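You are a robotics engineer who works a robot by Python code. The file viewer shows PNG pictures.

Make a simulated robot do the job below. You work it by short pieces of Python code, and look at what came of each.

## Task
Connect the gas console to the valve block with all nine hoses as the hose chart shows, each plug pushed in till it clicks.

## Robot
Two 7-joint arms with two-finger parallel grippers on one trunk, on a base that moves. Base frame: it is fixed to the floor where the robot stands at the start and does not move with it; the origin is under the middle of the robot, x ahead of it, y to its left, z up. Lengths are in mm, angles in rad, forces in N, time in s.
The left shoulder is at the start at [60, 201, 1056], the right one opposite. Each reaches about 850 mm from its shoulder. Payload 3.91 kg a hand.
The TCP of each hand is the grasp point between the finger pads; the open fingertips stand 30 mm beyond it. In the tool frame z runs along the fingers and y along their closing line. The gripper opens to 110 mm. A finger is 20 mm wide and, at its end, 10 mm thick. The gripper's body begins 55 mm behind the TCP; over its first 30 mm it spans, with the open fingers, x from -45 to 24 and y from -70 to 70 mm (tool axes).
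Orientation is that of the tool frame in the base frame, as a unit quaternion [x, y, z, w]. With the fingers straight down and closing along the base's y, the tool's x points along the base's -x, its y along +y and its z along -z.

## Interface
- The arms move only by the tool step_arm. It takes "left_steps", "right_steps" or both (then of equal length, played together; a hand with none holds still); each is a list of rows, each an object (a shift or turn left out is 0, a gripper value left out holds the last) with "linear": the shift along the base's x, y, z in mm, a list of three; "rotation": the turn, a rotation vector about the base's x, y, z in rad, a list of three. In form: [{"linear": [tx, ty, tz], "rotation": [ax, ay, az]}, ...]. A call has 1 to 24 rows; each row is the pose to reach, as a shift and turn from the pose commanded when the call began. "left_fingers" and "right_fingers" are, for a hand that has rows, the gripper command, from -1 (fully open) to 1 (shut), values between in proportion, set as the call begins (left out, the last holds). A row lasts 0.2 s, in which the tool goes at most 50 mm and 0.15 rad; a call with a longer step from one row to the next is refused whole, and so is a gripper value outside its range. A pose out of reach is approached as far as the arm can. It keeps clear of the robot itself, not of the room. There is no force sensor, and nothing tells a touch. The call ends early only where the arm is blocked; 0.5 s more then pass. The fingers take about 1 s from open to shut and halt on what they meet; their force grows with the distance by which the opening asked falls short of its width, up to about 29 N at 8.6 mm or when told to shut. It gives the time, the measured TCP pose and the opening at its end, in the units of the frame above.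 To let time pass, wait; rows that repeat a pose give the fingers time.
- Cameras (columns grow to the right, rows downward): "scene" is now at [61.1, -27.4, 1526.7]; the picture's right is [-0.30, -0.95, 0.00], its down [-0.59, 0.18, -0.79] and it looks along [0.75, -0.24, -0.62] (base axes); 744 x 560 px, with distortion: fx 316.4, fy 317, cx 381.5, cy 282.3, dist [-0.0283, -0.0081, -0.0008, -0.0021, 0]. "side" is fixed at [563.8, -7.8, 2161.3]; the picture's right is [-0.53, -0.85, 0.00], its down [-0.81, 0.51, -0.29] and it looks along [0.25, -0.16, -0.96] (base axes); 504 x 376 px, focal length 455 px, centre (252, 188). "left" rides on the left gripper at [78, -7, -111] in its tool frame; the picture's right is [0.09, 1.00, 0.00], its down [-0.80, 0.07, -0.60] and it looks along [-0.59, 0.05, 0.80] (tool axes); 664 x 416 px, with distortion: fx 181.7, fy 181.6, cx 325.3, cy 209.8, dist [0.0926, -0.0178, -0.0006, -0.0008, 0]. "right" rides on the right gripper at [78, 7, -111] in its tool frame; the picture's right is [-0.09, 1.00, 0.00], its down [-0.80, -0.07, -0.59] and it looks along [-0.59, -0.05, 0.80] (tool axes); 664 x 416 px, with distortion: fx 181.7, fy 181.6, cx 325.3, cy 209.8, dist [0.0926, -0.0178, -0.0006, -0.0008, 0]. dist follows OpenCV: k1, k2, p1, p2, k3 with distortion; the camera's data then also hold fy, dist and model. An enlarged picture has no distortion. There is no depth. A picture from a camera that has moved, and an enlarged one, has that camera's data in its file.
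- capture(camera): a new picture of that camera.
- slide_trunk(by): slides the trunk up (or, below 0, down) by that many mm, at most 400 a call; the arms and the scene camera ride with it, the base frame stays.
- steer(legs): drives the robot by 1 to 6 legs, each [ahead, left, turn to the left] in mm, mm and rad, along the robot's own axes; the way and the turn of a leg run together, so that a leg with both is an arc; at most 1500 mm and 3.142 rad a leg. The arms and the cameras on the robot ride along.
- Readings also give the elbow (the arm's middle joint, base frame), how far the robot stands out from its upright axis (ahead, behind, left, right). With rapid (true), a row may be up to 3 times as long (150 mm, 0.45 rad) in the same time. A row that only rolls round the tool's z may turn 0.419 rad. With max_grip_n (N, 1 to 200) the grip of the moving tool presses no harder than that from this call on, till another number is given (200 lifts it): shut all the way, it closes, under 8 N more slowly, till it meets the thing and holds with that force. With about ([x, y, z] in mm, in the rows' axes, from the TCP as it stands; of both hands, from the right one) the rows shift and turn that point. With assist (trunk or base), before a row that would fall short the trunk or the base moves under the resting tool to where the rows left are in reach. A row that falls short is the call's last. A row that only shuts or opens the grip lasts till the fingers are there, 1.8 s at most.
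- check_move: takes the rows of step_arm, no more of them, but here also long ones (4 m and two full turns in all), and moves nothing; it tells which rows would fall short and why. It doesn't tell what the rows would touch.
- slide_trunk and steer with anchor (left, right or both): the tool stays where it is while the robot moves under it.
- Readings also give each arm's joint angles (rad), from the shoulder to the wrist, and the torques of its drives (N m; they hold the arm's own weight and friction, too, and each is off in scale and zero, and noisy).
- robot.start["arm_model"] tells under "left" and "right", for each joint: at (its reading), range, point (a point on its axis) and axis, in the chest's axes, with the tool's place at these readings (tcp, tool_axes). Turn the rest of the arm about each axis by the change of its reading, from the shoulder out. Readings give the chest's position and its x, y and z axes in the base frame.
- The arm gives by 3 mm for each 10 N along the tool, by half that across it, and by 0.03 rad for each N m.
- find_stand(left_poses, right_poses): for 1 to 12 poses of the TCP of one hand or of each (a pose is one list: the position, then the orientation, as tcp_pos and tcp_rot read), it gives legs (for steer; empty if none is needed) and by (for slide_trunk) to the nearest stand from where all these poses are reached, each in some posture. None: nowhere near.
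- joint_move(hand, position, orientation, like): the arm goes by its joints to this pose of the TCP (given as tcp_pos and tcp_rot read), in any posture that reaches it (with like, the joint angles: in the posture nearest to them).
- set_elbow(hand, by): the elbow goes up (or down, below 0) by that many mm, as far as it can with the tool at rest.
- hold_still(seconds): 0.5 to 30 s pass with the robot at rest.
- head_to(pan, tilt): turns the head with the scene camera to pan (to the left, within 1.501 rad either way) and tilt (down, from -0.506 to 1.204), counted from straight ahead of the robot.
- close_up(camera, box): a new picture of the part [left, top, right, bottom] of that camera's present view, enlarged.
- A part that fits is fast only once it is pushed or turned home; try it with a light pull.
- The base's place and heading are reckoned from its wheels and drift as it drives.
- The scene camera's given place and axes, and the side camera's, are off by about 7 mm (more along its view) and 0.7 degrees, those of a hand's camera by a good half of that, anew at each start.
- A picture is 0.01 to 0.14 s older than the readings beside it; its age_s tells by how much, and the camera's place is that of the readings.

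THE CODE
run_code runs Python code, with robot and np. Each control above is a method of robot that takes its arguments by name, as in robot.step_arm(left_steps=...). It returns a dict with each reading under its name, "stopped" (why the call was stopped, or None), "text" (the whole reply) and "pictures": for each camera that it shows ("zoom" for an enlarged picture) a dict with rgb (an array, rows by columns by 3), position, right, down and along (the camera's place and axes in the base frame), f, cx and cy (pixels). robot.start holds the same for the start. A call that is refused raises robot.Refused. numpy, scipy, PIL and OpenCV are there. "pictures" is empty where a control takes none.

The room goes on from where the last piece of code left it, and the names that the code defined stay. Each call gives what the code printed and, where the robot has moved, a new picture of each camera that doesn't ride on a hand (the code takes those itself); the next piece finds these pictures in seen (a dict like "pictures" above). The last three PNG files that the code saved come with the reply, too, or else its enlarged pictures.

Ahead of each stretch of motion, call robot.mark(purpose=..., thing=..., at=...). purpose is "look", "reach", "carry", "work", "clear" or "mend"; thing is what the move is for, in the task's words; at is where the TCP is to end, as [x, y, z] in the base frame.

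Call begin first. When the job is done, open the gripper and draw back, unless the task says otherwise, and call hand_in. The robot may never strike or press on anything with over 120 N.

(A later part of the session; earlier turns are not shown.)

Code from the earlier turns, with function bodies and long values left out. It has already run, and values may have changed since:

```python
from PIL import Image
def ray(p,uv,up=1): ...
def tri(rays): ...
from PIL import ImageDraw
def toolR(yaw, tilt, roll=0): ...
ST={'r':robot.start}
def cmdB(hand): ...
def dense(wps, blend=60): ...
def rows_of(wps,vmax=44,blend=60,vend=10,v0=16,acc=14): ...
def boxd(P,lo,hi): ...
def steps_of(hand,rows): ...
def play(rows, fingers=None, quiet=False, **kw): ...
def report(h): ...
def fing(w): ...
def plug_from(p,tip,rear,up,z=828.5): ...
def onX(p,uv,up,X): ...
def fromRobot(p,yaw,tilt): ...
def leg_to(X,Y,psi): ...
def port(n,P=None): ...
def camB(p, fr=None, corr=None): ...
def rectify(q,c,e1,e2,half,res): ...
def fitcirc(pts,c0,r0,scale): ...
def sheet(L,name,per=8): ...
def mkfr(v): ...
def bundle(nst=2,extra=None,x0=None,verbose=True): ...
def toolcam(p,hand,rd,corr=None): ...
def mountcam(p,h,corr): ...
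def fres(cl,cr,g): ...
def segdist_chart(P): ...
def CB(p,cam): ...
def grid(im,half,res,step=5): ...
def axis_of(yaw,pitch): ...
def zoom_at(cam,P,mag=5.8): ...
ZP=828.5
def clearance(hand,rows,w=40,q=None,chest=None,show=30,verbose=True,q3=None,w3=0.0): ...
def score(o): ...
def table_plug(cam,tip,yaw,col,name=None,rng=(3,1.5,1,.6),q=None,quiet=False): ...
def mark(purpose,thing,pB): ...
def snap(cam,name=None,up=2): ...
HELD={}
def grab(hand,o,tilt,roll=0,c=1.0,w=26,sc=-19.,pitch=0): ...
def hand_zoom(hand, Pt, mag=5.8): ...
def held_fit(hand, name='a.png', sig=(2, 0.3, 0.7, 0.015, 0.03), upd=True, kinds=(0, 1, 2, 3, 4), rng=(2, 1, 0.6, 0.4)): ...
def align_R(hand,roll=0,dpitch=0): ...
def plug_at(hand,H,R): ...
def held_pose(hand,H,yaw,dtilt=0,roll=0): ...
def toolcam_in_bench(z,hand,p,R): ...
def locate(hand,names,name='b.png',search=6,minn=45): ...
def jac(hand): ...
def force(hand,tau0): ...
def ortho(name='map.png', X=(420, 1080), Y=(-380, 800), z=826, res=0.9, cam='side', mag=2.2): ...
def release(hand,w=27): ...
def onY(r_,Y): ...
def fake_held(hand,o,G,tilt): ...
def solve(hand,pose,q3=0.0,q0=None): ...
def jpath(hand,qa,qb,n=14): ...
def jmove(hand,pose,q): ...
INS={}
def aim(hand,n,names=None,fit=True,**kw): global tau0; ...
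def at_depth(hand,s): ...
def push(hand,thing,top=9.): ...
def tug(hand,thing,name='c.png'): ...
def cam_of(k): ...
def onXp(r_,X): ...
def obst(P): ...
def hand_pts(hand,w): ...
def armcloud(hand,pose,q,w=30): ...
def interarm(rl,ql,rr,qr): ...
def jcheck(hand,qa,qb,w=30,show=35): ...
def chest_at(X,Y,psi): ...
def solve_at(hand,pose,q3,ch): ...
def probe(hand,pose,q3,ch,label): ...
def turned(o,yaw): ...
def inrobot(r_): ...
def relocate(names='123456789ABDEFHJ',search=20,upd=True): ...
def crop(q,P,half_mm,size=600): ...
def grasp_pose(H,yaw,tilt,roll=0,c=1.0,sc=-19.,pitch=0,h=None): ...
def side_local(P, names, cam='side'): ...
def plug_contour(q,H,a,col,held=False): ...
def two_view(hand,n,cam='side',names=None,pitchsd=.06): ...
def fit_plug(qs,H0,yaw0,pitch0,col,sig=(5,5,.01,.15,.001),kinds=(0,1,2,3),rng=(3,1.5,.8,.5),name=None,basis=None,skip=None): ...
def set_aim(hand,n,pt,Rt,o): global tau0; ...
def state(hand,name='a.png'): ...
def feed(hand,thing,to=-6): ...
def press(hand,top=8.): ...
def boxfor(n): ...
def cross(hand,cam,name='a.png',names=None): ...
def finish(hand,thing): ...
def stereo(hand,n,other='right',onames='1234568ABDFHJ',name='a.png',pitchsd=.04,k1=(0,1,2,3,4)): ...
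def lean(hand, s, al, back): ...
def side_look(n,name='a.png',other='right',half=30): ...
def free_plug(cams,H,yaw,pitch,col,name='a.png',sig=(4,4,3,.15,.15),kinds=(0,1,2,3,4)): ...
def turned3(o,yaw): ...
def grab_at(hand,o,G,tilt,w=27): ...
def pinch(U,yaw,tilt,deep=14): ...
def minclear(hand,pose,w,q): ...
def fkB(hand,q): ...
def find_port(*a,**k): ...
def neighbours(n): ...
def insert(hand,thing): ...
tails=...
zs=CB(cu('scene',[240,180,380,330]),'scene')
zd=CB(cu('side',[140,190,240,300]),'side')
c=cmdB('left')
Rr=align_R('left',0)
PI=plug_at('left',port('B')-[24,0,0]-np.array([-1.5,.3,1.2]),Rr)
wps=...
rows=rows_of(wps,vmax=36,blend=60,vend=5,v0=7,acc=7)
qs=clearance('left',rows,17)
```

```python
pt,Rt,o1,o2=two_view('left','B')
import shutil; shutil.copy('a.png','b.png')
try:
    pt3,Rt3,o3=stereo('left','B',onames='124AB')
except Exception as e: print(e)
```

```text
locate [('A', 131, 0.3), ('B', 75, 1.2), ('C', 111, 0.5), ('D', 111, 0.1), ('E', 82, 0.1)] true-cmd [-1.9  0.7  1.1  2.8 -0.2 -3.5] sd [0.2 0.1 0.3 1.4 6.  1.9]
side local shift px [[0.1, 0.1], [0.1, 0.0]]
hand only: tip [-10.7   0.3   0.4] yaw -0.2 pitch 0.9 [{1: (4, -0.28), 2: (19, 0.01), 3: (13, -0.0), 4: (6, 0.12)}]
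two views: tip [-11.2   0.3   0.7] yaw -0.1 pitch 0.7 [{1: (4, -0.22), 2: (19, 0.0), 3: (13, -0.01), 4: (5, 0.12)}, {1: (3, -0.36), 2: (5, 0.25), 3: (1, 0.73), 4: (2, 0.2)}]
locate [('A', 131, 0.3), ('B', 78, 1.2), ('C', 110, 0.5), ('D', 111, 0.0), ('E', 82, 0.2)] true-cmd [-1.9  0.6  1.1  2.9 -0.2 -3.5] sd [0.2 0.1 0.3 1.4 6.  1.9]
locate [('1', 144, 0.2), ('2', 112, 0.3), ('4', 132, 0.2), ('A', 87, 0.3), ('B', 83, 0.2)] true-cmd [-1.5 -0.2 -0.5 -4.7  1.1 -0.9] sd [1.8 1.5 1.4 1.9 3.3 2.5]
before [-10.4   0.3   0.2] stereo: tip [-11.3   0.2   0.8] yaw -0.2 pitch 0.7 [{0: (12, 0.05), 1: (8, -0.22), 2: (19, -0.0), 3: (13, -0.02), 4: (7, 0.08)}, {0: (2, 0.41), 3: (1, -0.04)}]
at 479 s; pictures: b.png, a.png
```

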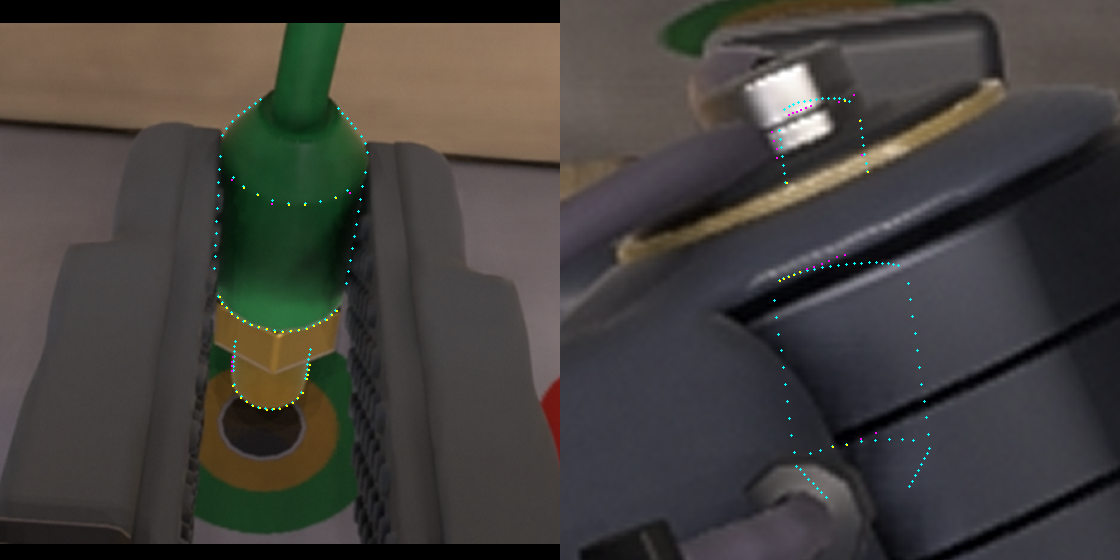

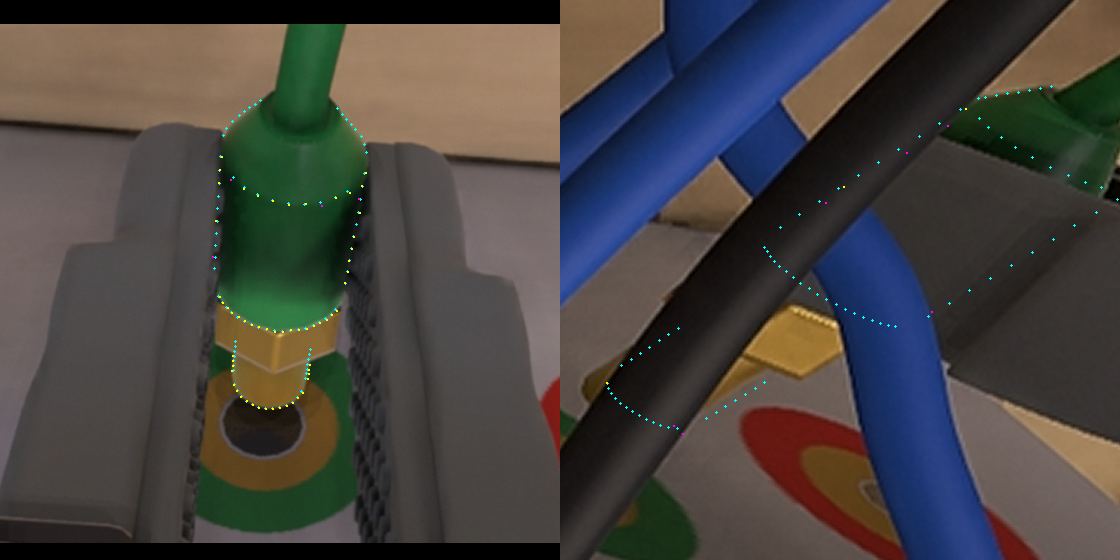

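```python
def slide_view(hand,n,o,pt,Rt,onames,offs=(0,1.2,2.4,3.6),name='a.png'):
    oh='right' if hand=='left' else 'left'
    p2,R2=locate(oh,list(onames),name=None)
    z,qt=hand_zoom(oh,R2.T@(o['H']+4*o['a']-p2)); q2=toolcam_in_bench(z,oh,p2,R2)
    z1,_=hand_zoom(hand,HELD[hand]['H']); q1=toolcam_in_bench(z1,hand,pt,Rt)
    v=o['H']-q1['position']; v/=np.linalg.norm(v); ims=[]
    for s in offs:
        oo=fit_plug(q2,o['H']+s*v,np.radians(o['yaw']),np.radians(o['pitch']),HELD[hand]['col'],sig=(.001,.001,.001,.00001,.00001),kinds=(0,1,2,3,4),rng=(.3,),name='t.png')
        im=Image.open('t.png').convert('RGB'); ImageDraw.Draw(im).text((5,5),'%.1f tip %s'%(s,np.round(o['H']+s*v+14*o['a']-port(n),1)),fill='white'); ims.append(np.array(im))
    Image.fromarray(np.vstack([np.hstack(ims[:2]),np.hstack(ims[2:])])).save(name); return v
v=slide_view('left','B',o1,pt,Rt,'124AB'); print(v)
```

```text
locate [('1', 144, 0.2), ('2', 111, 0.2), ('4', 132, 0.2), ('A', 88, 0.3), ('B', 87, 0.2)] true-cmd [-1.5 -0.2 -0.5 -4.7  1.1 -1. ] sd [1.8 1.5 1.4 1.9 3.2 2.5]
[ 0.8  0.  -0.6]
at 479 s; pictures: t.png, a.png
```

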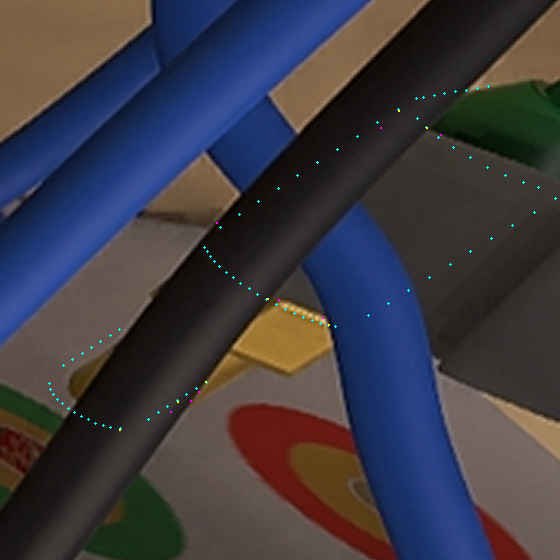

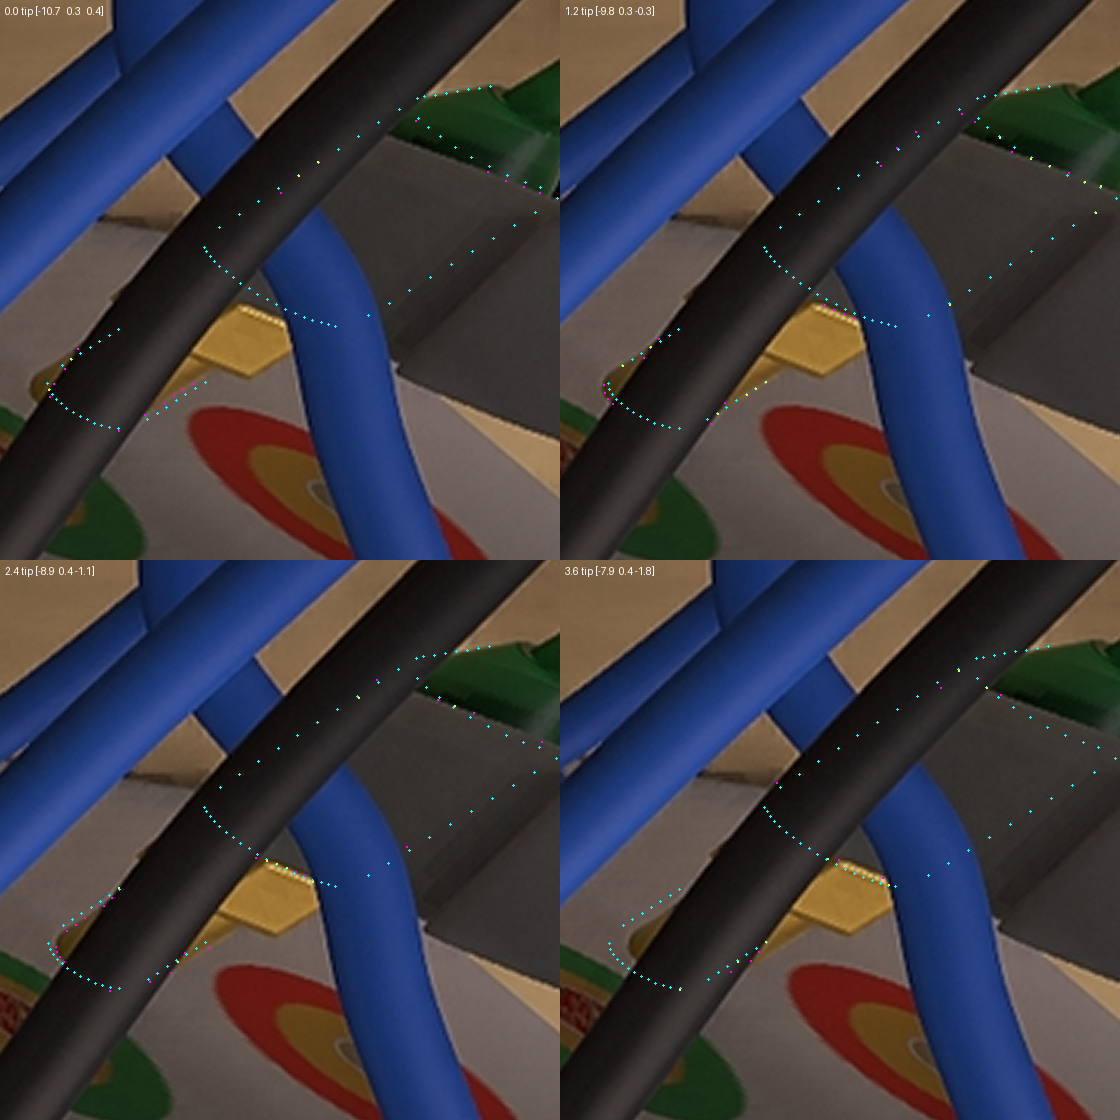

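```python
oo=dict(o1); oo['H']=o1['H']+1.4*v
set_aim('left','B',pt,Rt,oo); print(INS['left']['tip'],INS['left']['ax'].round(3).tolist())
ok=insert('left','green plug into port B'); print(ok)
```

```text
[-9.6  0.3 -0.5] [1.0, -0.003, 0.016]
locate [('A', 144, 0.0), ('C', 109, 0.1), ('D', 112, 0.2), ('E', 60, 0.1)] true-cmd [-3.1  0.8  1.3  3.6 -0.  -4.6] sd [0.1 0.1 0.2 1.6 6.  2. ]
H-port [-7.2  0.1  0.2] slip [0.  0.1 0. ] pitch 0.2 depth -6.95 [{2: (19, -0.01), 4: (8, 0.0)}] F [ 3.4 -1.4 -2.3] lag 1.2
locate [('A', 144, 0.1), ('C', 110, 0.2), ('D', 111, 0.4), ('E', 63, 0.3)] true-cmd [-10.2   0.7   1.4   4.7  -0.   -3.3] sd [0.1 0.1 0.2 1.6 6.  1.9]
H-port [-0.2  0.2  0.3] slip [0.1 0.1 0. ] pitch 0.4 depth 0.15 [{2: (19, -0.01), 4: (8, 0.01)}] F [19.1 -0.5 -0.9] lag 8.3
err [ 2.6 -0.1  1. ]
locate [('A', 144, 0.1), ('C', 109, 0.2), ('D', 112, 0.2), ('E', 66, 0.7)] true-cmd [ 1.2  0.7  1.3  4.7  0.  -3.9] sd [0.1 0.1 0.2 1.6 6.  1.9]
H-port [-0.3  0.1  0.3] slip [0.1 0.1 0. ] pitch 0.5 depth 0.02 [{2: (19, -0.02), 4: (7, 0.02)}] F [-2.9 -1.6 -1.1] lag -3.1
HOLDS
True
at 486 s; pictures: scene, side, a.png, b.png, c.png
```

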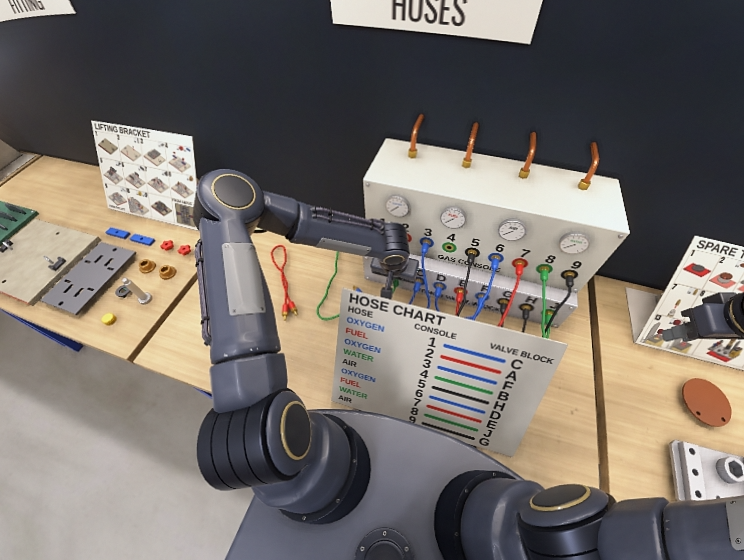

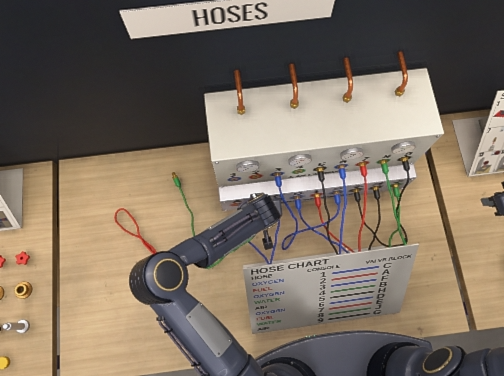

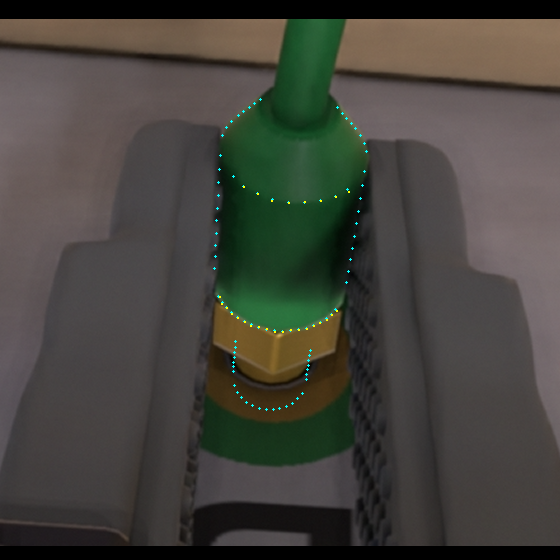

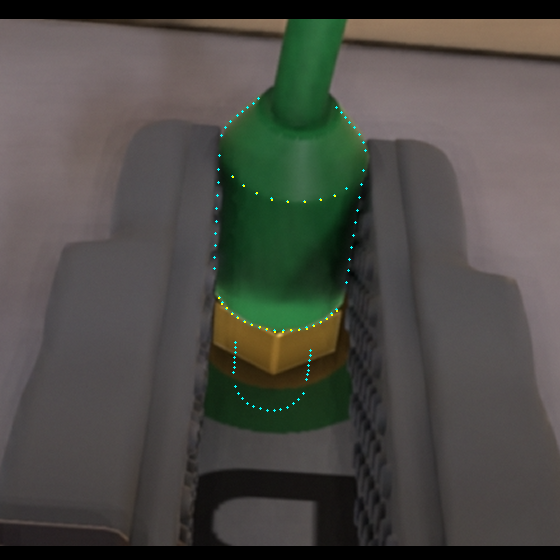

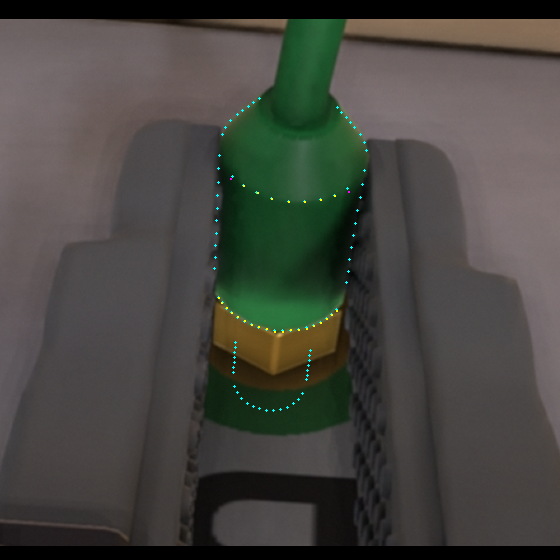

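```python
ortho('a.png',X=(560,1120),Y=(100,700),res=0.7,mag=3); snap('left','b.png')
```

```text
at 486 s; pictures: a.png, b.png
```

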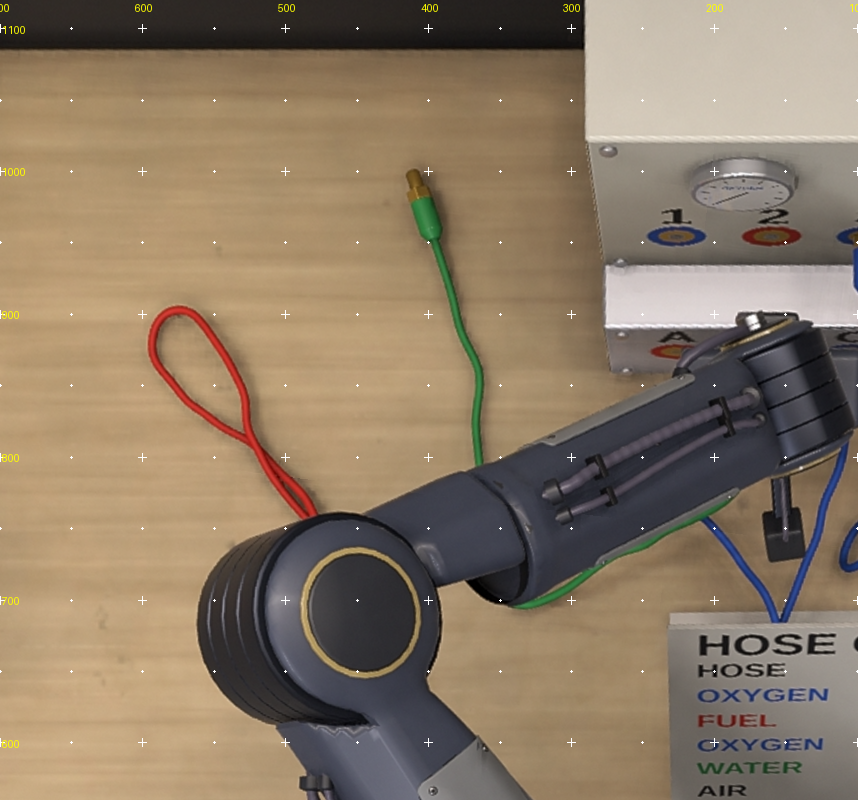

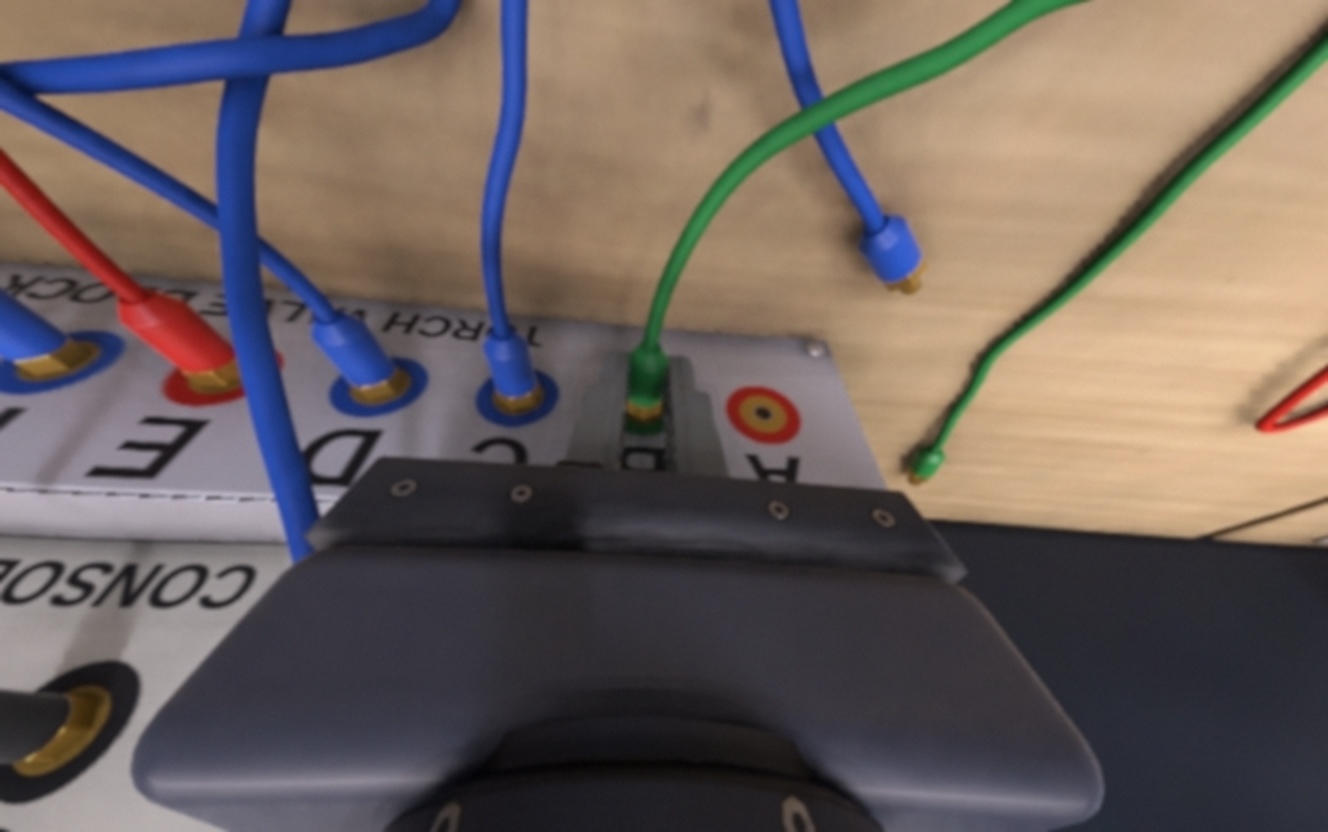

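```python
og=table_plug('side',np.array([1000,410.]),17,'green',name='a.png')
TH=30
G=grasp_pose(og['H'],og['yaw'],TH,0,sc=-21); PG=(G[0]-45*G[1][:,2],G[1])
c=cmdB('left'); c=(c[0]+[2.5,0,0],c[1])
wps=[c,(c[0]-45*c[1][:,2],c[1]),(np.array([815,230,965.]),toolR(3,14)),(np.array([835,370,960.]),toolR(12,24)),(G[0]-80*G[1][:,2],G[1]),PG]
rows=rows_of(wps,vmax=46,blend=55,vend=9,v0=10,acc=12)
qs=clearance('left',rows,27)
print(minclear('left',G,27,qs[-1]))
```

```text
side green tip [999.  411.4 828.5] yaw 18.0 [{0: (10, 0.22), 1: (14, 0.06), 2: (19, -0.04), 3: (5, -0.29)}]
12 rows; {'fing-valve': (10, 0), 'fing-C': (25, 0), 'fing-B': (4, 0), 'body-3': (26, 0)} | q_end [ 0.69  1.08  0.66  1.38 -1.68  0.69  1.05] elbow [ 588.5  458.6 1228.9] min|q6| 0.69 max dq 0.12
([(46, 'body-console'), (46, 'body-valve'), (54, 'fore-console')], array([ 0.7,  1.2,  0.6,  1.2, -1.7,  0.7,  1. ]))
at 486 s; pictures: a.png
```

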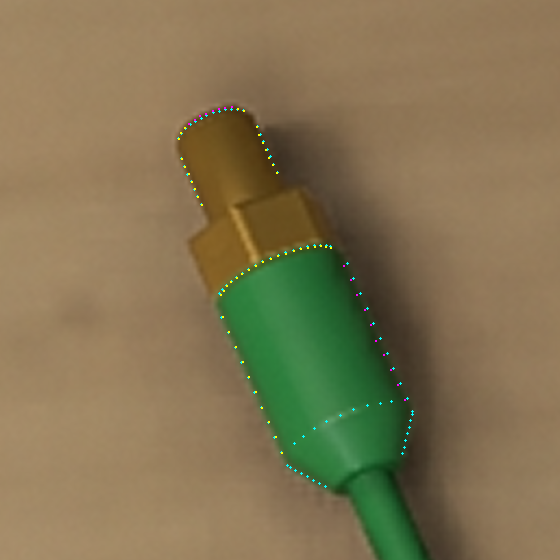

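```python
mark('clear','green plug in port B',c[0]-45*c[1][:,2])
release('left',27)
wps[0]=cmdB('left'); rows=rows_of(wps,vmax=46,blend=55,vend=9,v0=10,acc=12)
mark('reach','other plug of the green hose 4-B',PG[0])
r=play({'left':rows})
o2=table_plug('left',og['tip'],og['yaw'],'green',name='a.png'); snap('left','b.png')
o3=free_plug(['left'],o2['H'],o2['yaw'],0,'green',name='c.png',sig=(3,3,1.5,.1,.1))
```

```text
left t 489.4 tcpB [933.4 390.4 890.6] err [-1.   0.  -0.7] roterr(mrad) [ 1.8 -0.7 -2.8] w 26.7 q [ 0.69  1.07  0.66  1.4  -1.69  0.69  1.07] elbowB [ 586.8  459.2 1230.6] chest z 1143.2
left green tip [1003.2  411.4  828.5] yaw 17.7 [{0: (15, 0.0), 1: (5, 0.02), 2: (19, 0.05), 3: (13, -0.13)}]
['left'] H [988.7 406.8 829.3] tip [1002.   411.   829.4] yaw 17.8 pitch 0.7 [{0: (18, 0.0), 1: (5, 0.05), 2: (19, -0.02), 3: (13, 0.03), 4: (5, -0.09)}]
at 489 s; pictures: scene, side, a.png, b.png, c.png
```

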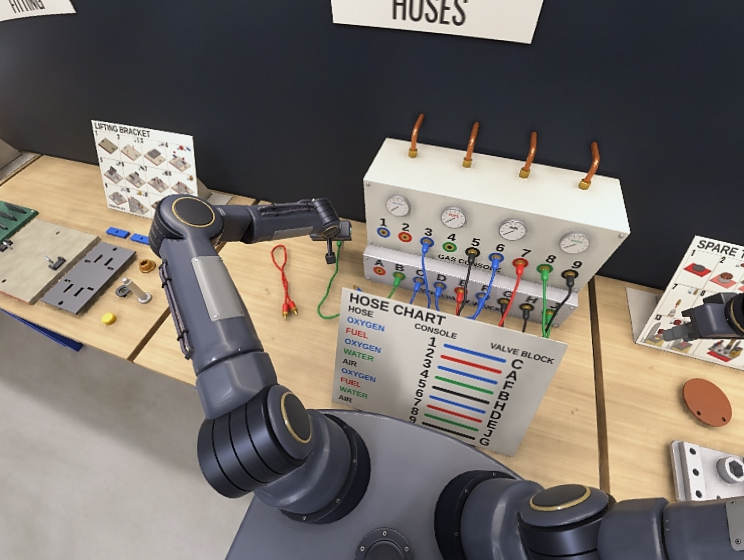

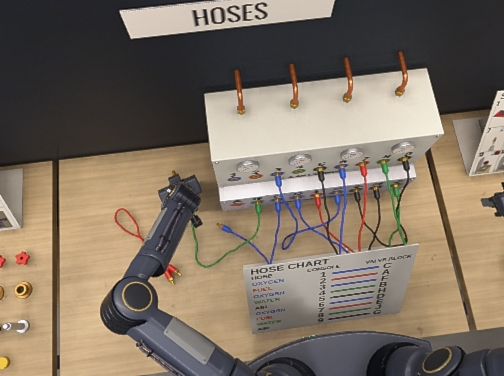

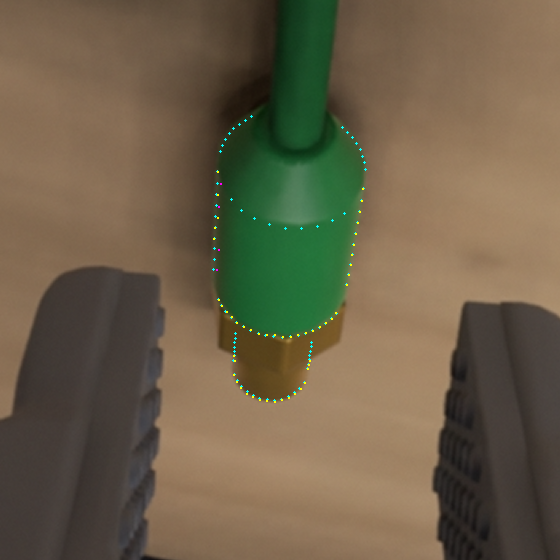

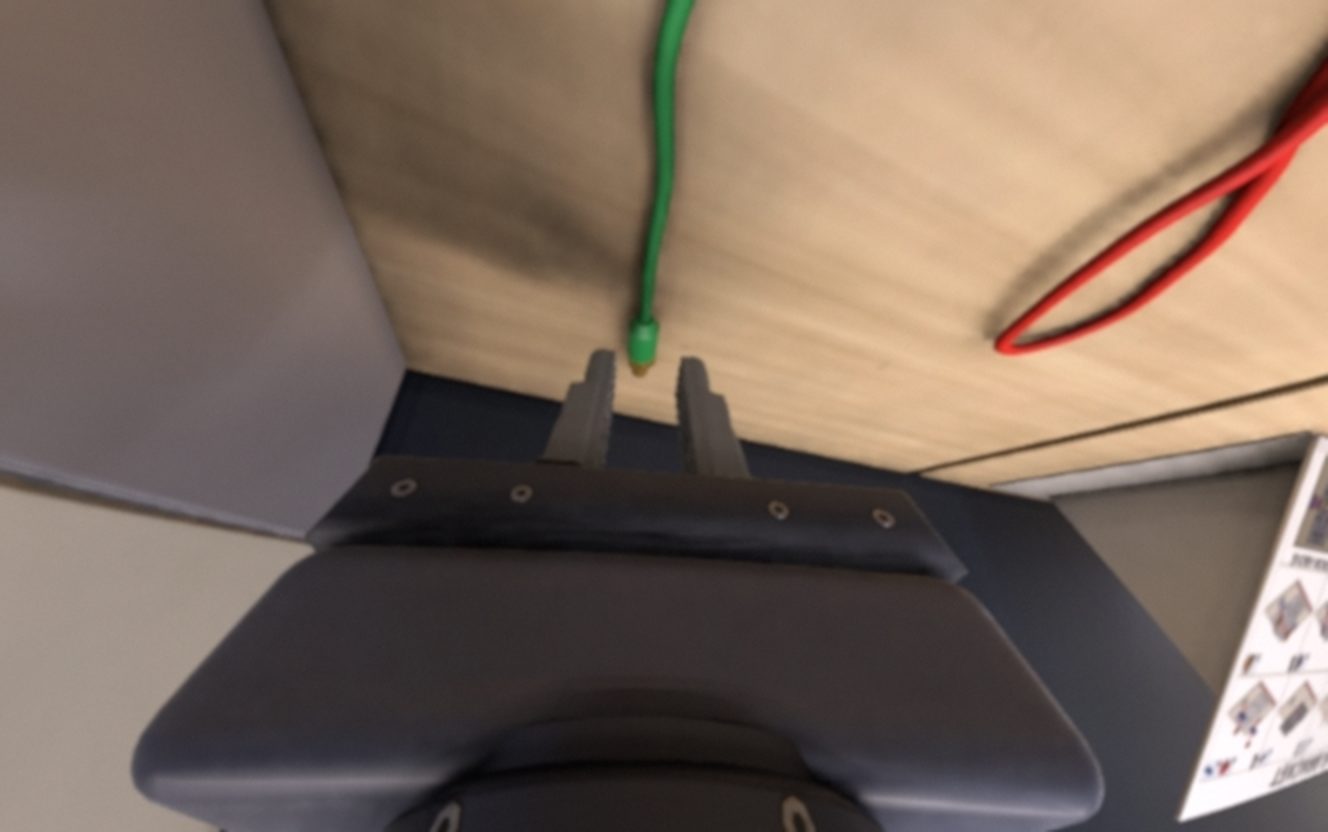

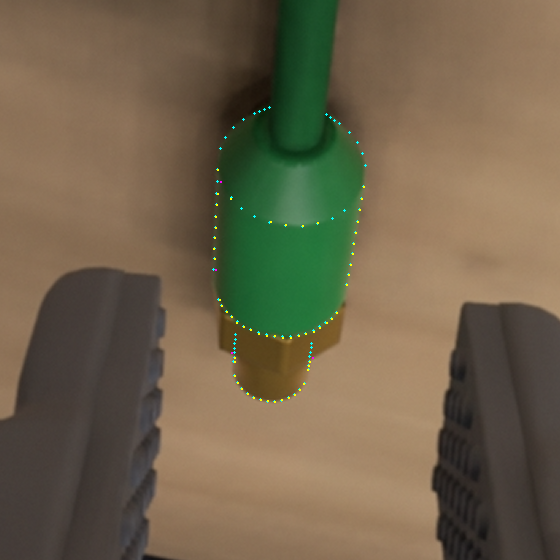

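```python
o2['H']=np.r_[o3['H'][:2],ZP]
G=grasp_pose(o2['H'],o2['yaw'],TH,0,sc=-21)
mark('reach','other plug of the green hose 4-B',G[0])
ok=grab_at('left',o2,G,TH); print(ok)
of=held_fit('left','a.png',sig=(2,.3,.7,.015,.05))
c=cmdB('left'); Rr=align_R('left',0); PI=plug_at('left',port(4)-[24,0,0]-np.array([-1.5,.3,0.2]),Rr)
wps=[c,held_pose('left',(975,403,870),17,-2),held_pose('left',(860,375,990),12,-10),held_pose('left',(840,240,1042),3,-16),held_pose('left',(848,110,1042),0,-15),held_pose('left',(853,62,1034),0,-11),held_pose('left',(861,52,1004),0,-3),PI]
rows=rows_of(wps,vmax=38,blend=50,vend=5,v0=8,acc=8)
qs=clearance('left',rows,17)
for p,R in rows: print((p+R@HELD['left']['H']).round(0),end=' ')
print(minclear('left',(PI[0]+[23,0,0],PI[1]),17,qs[-1]))
```

```text
down err [-0.4  1.1 -0.7]
left t 491.6 tcpB [958.3 397.9 851.9] err [-0.3  0.7 -0.4] roterr(mrad) [ 3.1  1.8 -5.8] w 15.6 q [ 0.66  1.19  0.63  1.23 -1.67  0.65  0.99] elbowB [ 606.  455. 1195.] chest z 1143.2
True
held: dH [ 3.3  0.2 -0.5] dtip [ 3.2  0.2 -0.3] yaw -0.0 pitch 1.0 [{0: (17, 0.07), 1: (2, -0.11), 2: (19, 0.0), 3: (13, -0.02), 4: (3, 0.12)}]
20 rows; {'fing-table': (8, 0), 'cam-chart': (24, 17)} | q_end [ 0.09  0.95  0.78  1.72 -1.58  1.03  1.43] elbow [ 632.9  316.6 1319.9] min|q6| 0.66 max dq 0.13
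[989. 407. 835.] [983. 405. 849.] [973. 403. 869.] [954. 398. 892.] [929. 392. 918.] [904. 386. 944.] [880. 377. 970.] [861. 356. 993.] [ 852.  323. 1010.] [ 847.  289. 1023.] [ 843.  253. 1034.] [ 842.  216. 1041.] [ 844.  179. 1042.] [ 846.  142. 1042.] [ 849.  105. 1041.] [ 853.   71. 1034.] [ 858.   56. 1017.] [ 863.   52. 1004.] [873.  52. 997.] [878.  52. 994.] ([(9, 'body-gauge'), (11, 'fing-console'), (21, 'body-console')], array([ 0.1,  1. ,  0.8,  1.6, -1.6,  1. ,  1.4]))
at 492 s; pictures: scene, side, a.png
```

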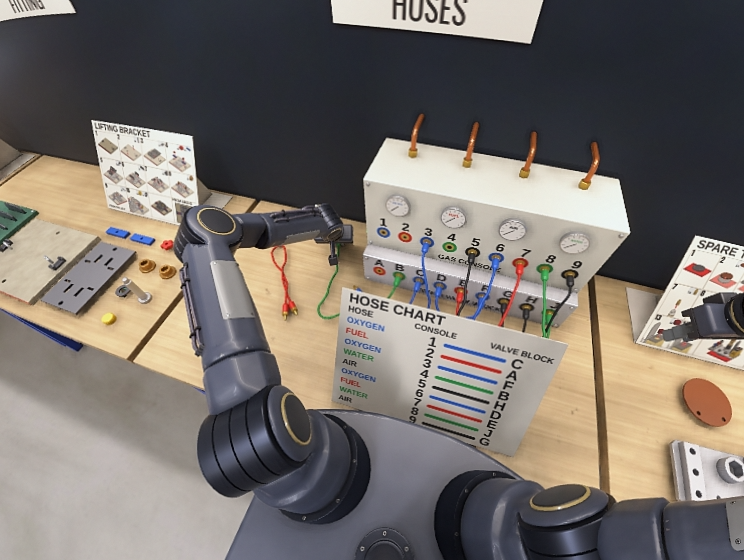

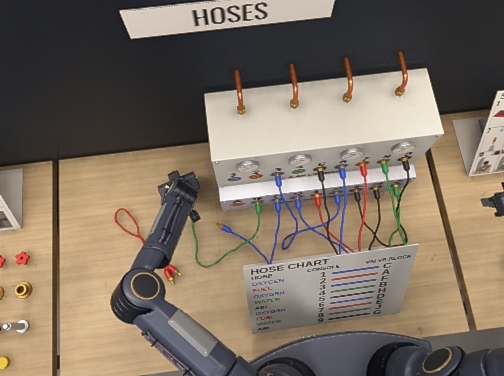

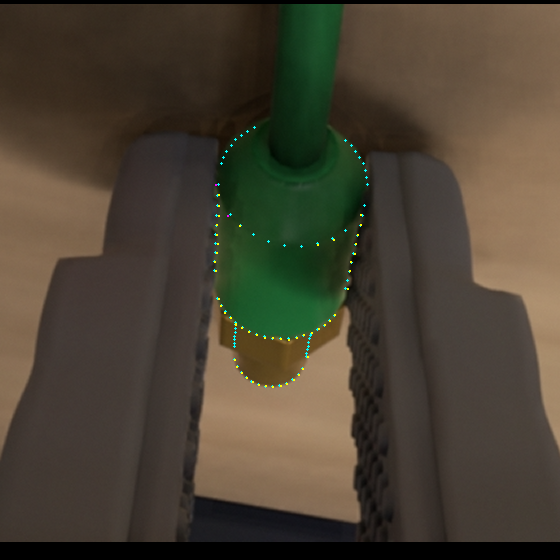

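```python
mark('carry','green plug to port 4',PI[0])
r=play({'left':rows})
of=held_fit('left','a.png',sig=(2,.3,.7,.015,.05)); snap('left','b.png');snap('right','c.png')
pt,Rt,os_=stereo('left',4,onames='124A')
```

```text
left t 495.9 tcpB [ 842.5   51.9 1018. ] err [-0.7  0.3 -1. ] roterr(mrad) [-0.2  3.3 -4.3] w 15.6 q [ 0.09  0.94  0.78  1.72 -1.58  1.03  1.43] elbowB [ 630.9  316.  1324.5] chest z 1144.1
held: dH [ 2.4  0.1 -0. ] dtip [2.4 0.2 0.4] yaw 0.5 pitch 1.6 [{0: (12, 0.08), 1: (3, -0.17), 2: (19, 0.0), 3: (13, -0.01), 4: (8, 0.07)}]
locate [('1', 144, 0.2), ('2', 144, 0.3), ('4', 69, 0.4), ('A', 144, 0.1), ('B', 108, 0.5), ('C', 64, 0.4), ('D', 111, 0.1), ('E', 110, 0.1), ('F', 87, 0.2), ('G', 112, 0.1), ('3', 100, 0.4), ('5', 115, 0.1), ('6', 112, 0.1), ('7', 104, 0.1)] true-cmd [-2.7  0.2  0.2  2.6  4.4 -7.2] sd [0.1 0.1 0.1 0.4 1.1 0.6]
locate [('4', 132, 0.1), ('A', 84, 0.2)] true-cmd [-1.3 -0.5 -0.5 -4.7  0.3 -0.6] sd [2.4 2.3 1.6 2.7 5.1 3.9]
own ring shift px [-0.  -0.1] 132
before [-12.   -0.3   0.5] stereo: tip [-10.9  -0.2  -0. ] yaw 0.1 pitch 0.6 [{0: (11, 0.08), 1: (1, -0.33), 2: (19, -0.03), 3: (13, 0.01), 4: (6, 0.01)}, {0: (4, -0.07), 3: (11, 0.02)}]
at 496 s; pictures: scene, side, b.png, c.png, a.png
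```

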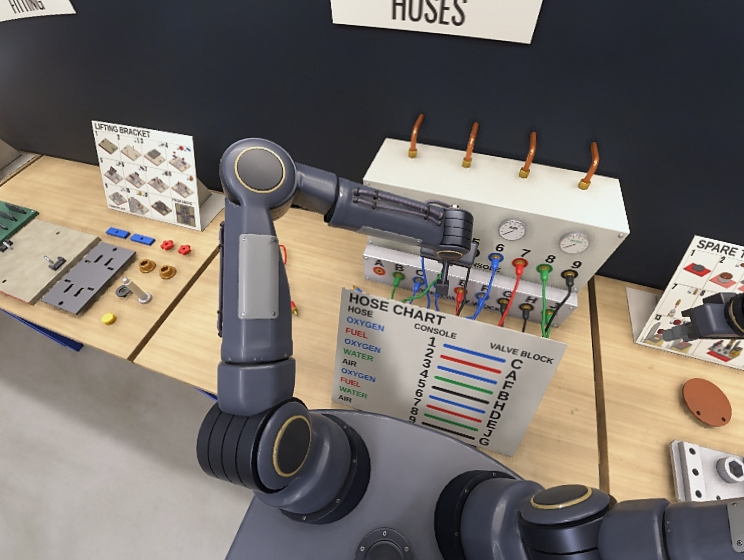

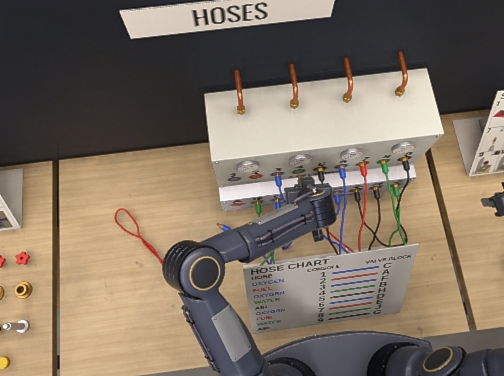

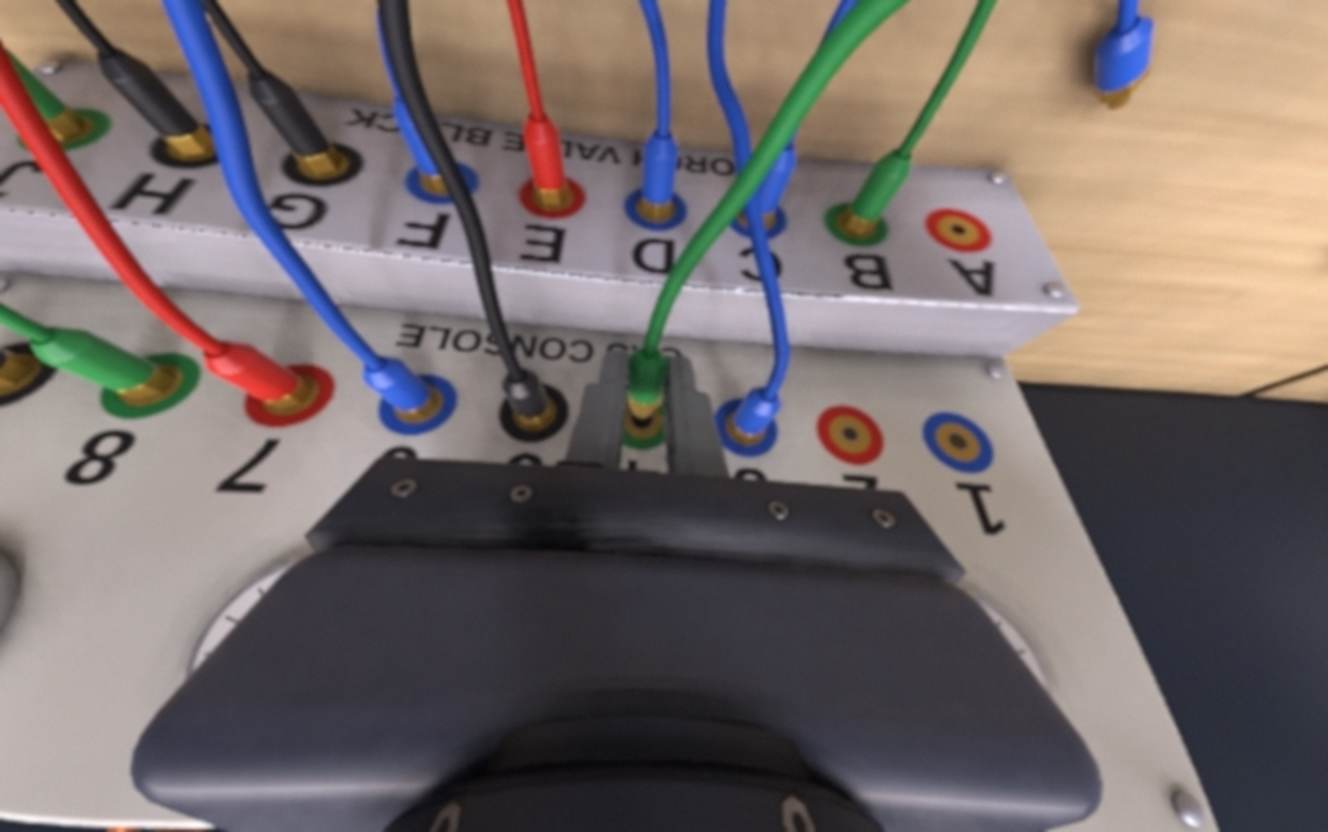

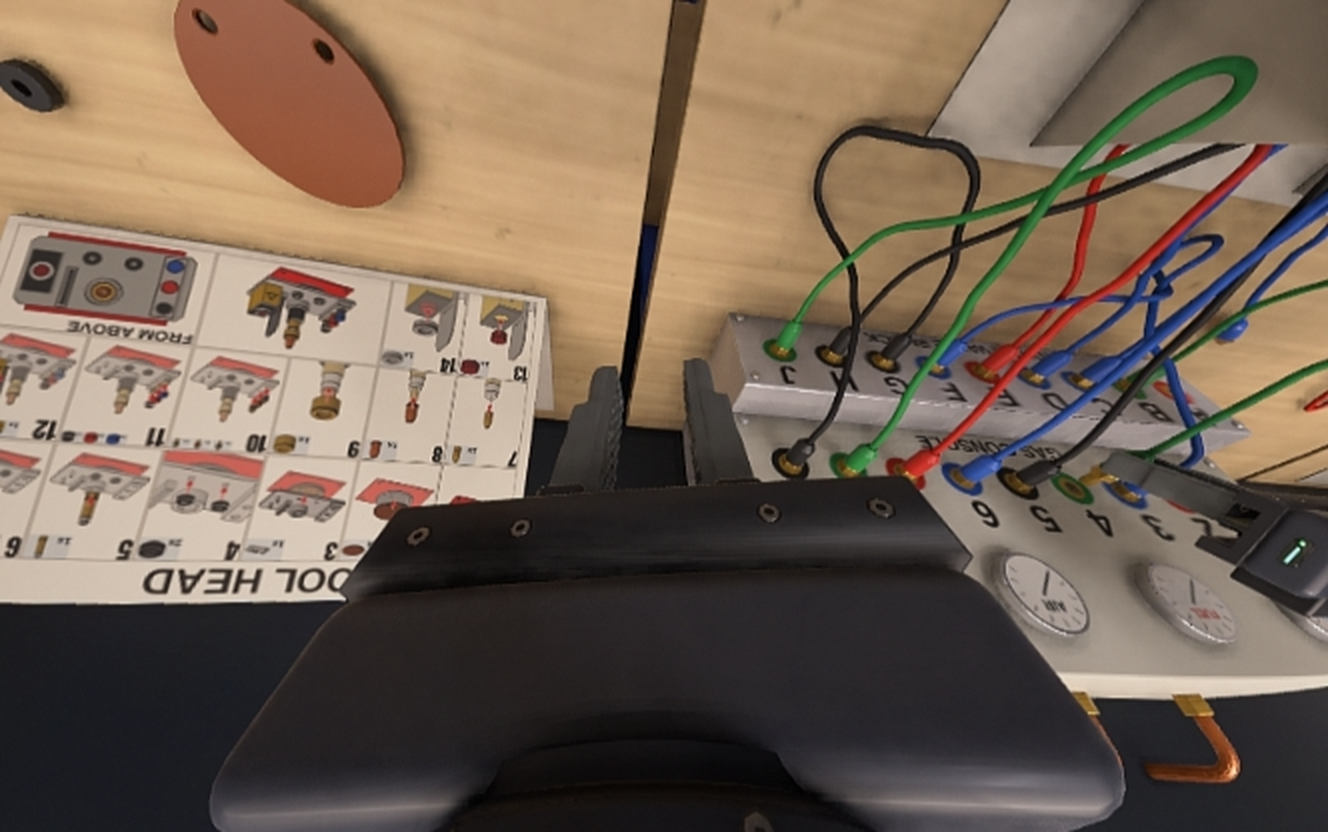

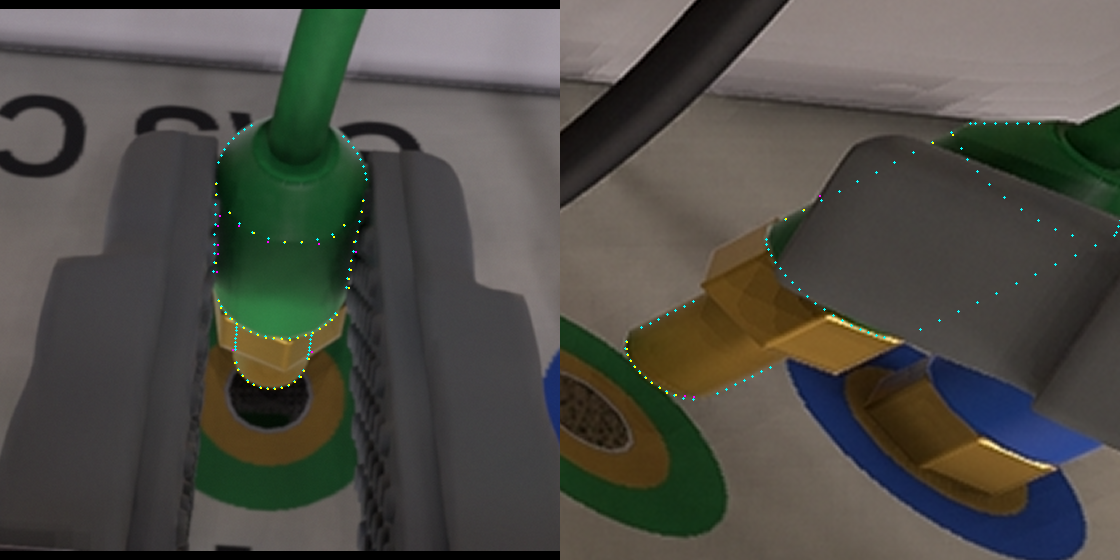

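```python
set_aim('left',4,pt,Rt,os_)
print(minclear('left',at_depth('left',0),17,np.array(ST['r']['left_joint angles']))[0])
ok=insert('left','green plug into port 4'); print(ok)
```

```text
[(6, 'body-gauge'), (9, 'fing-console'), (18, 'body-console')]
locate [('1', 144, 0.3), ('2', 144, 0.2), ('A', 144, 0.0), ('B', 110, 0.5), ('C', 97, 0.1), ('D', 70, 0.2), ('E', 111, 0.2), ('F', 75, 0.2), ('G', 113, 0.1), ('3', 106, 0.3), ('5', 112, 0.1), ('6', 111, 0.1), ('7', 104, 0.2)] true-cmd [-3.2  0.3  0.4  1.6  6.7 -4.7] sd [0.1 0.1 0.1 0.4 0.9 0.5]
H-port [-6.5  0.2  0.3] slip [0.  0.1 0. ] pitch -0.1 depth -6.03 [{2: (19, -0.02), 4: (7, 0.06)}] F [ 3.7 -0.2  0.5] lag 0.5
locate [('1', 144, 0.1), ('2', 144, 0.4), ('3', 110, 0.6), ('5', 111, 0.1), ('6', 111, 0.1), ('7', 108, 0.4)] true-cmd [-10.5   0.2   0.2   4.7  -0.   -2.3] sd [0.1 0.1 0.1 0.5 6.  0.8]
H-port [0.2 0.2 0.2] slip [0.  0.1 0. ] pitch 0.2 depth 0.62 [{2: (19, -0.0), 4: (6, 0.01)}] F [17.1 -1.8  1.2] lag 7.9
err [ 2.5  0.5 -0.8]
locate [('1', 144, 0.2), ('2', 144, 0.1), ('A', 144, 0.1), ('B', 106, 0.5), ('C', 89, 0.2), ('D', 71, 0.4), ('E', 111, 0.2), ('F', 78, 0.1), ('G', 118, 0.1), ('3', 102, 0.1), ('5', 112, 0.1), ('6', 110, 0.1), ('7', 104, 0.1)] true-cmd [ 1.   0.2  0.1  3.1 -2.  -2.2] sd [0.1 0.1 0.1 0.4 0.9 0.5]
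H-port [0.3 0.2 0.1] slip [0.1 0.1 0. ] pitch 0.5 depth 0.44 [{2: (19, -0.0), 4: (7, -0.0)}] F [-9.2 -0.1  3.4] lag -3.5
HOLDS
True
at 501 s; pictures: scene, side, a.png, b.png, c.png
```

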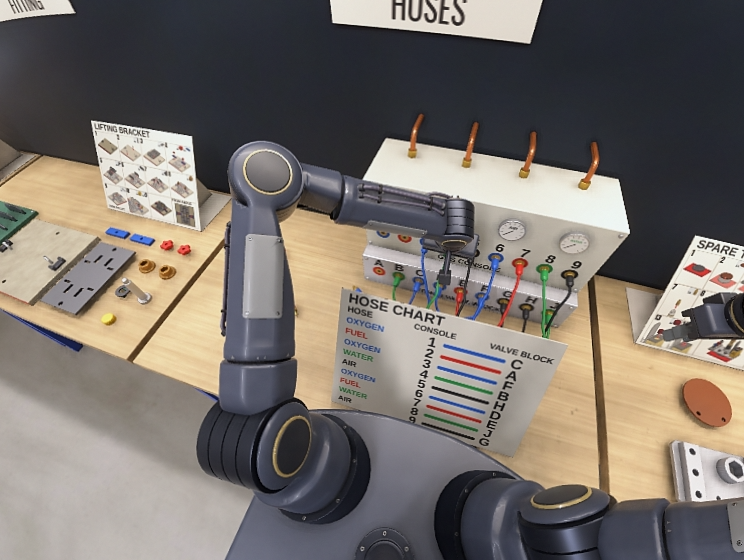

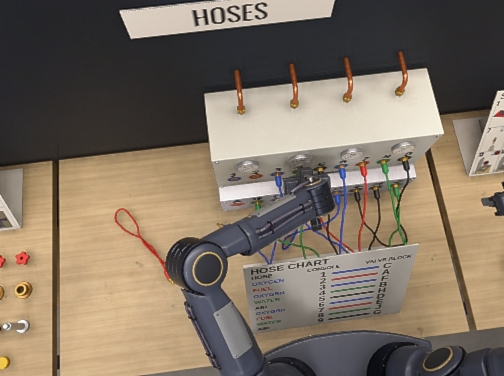

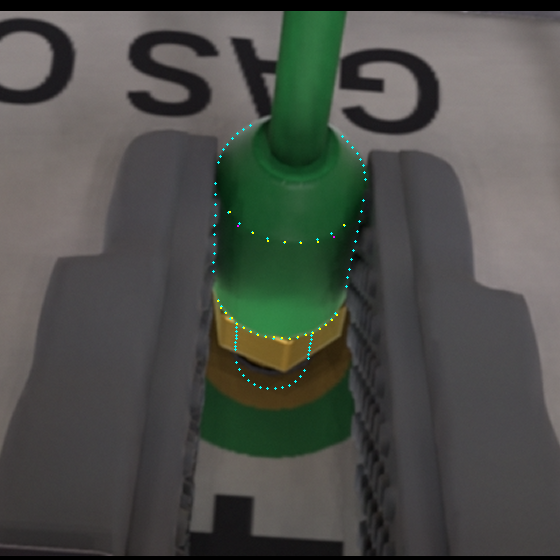

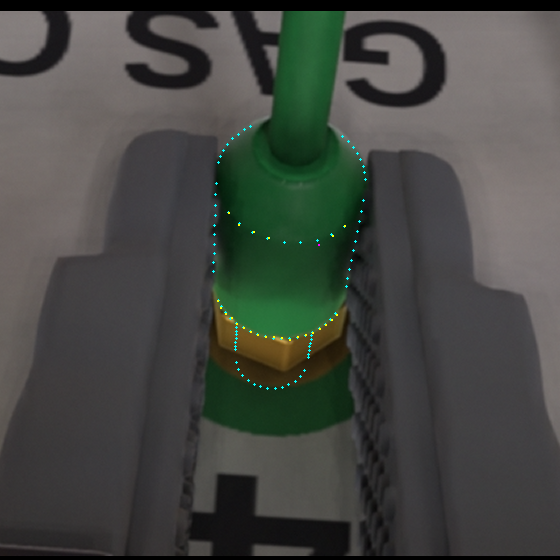

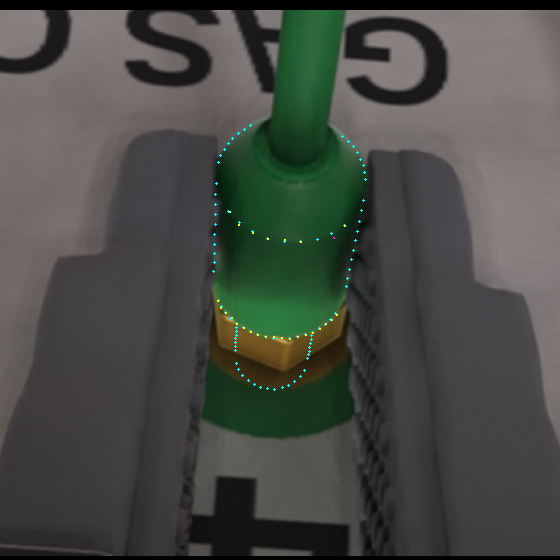

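```python
r1=table_plug('scene',np.array([661,436.]),-162,'red',name='a.png',q=zs)
r2=table_plug('scene',np.array([684,411.]),-135,'red',name='b.png',q=zs)
a1=r1['a']; b1=np.cross([0,0,1],a1)
for s in (14,0,-6,-20,-28,-36): 
    d=r2['H']+s*r2['a']-r1['H']; print(s,'s %.1f t %.1f'%(d@a1,d@b1))
Image.fromarray(zs['rgb'][220:560,190:400]).resize((735,1190),Image.LANCZOS).save('c.png')
```

```text
scene red tip [660.7 433.9 828.5] yaw -154.9 [{0: (17, 0.02), 1: (0, 1.48), 2: (15, 0.07), 3: (9, 0.07)}]
scene red tip [685.2 409.9 828.5] yaw -130.9 [{0: (12, 0.13), 1: (1, 1.15), 2: (11, 0.07), 3: (3, 0.61)}]
14 s 2.0 t 32.1
0 s -10.8 t 26.4
-6 s -16.3 t 24.0
-20 s -29.1 t 18.3
-28 s -36.4 t 15.1
-36 s -43.7 t 11.8
at 501 s; pictures: a.png, b.png, c.png
```

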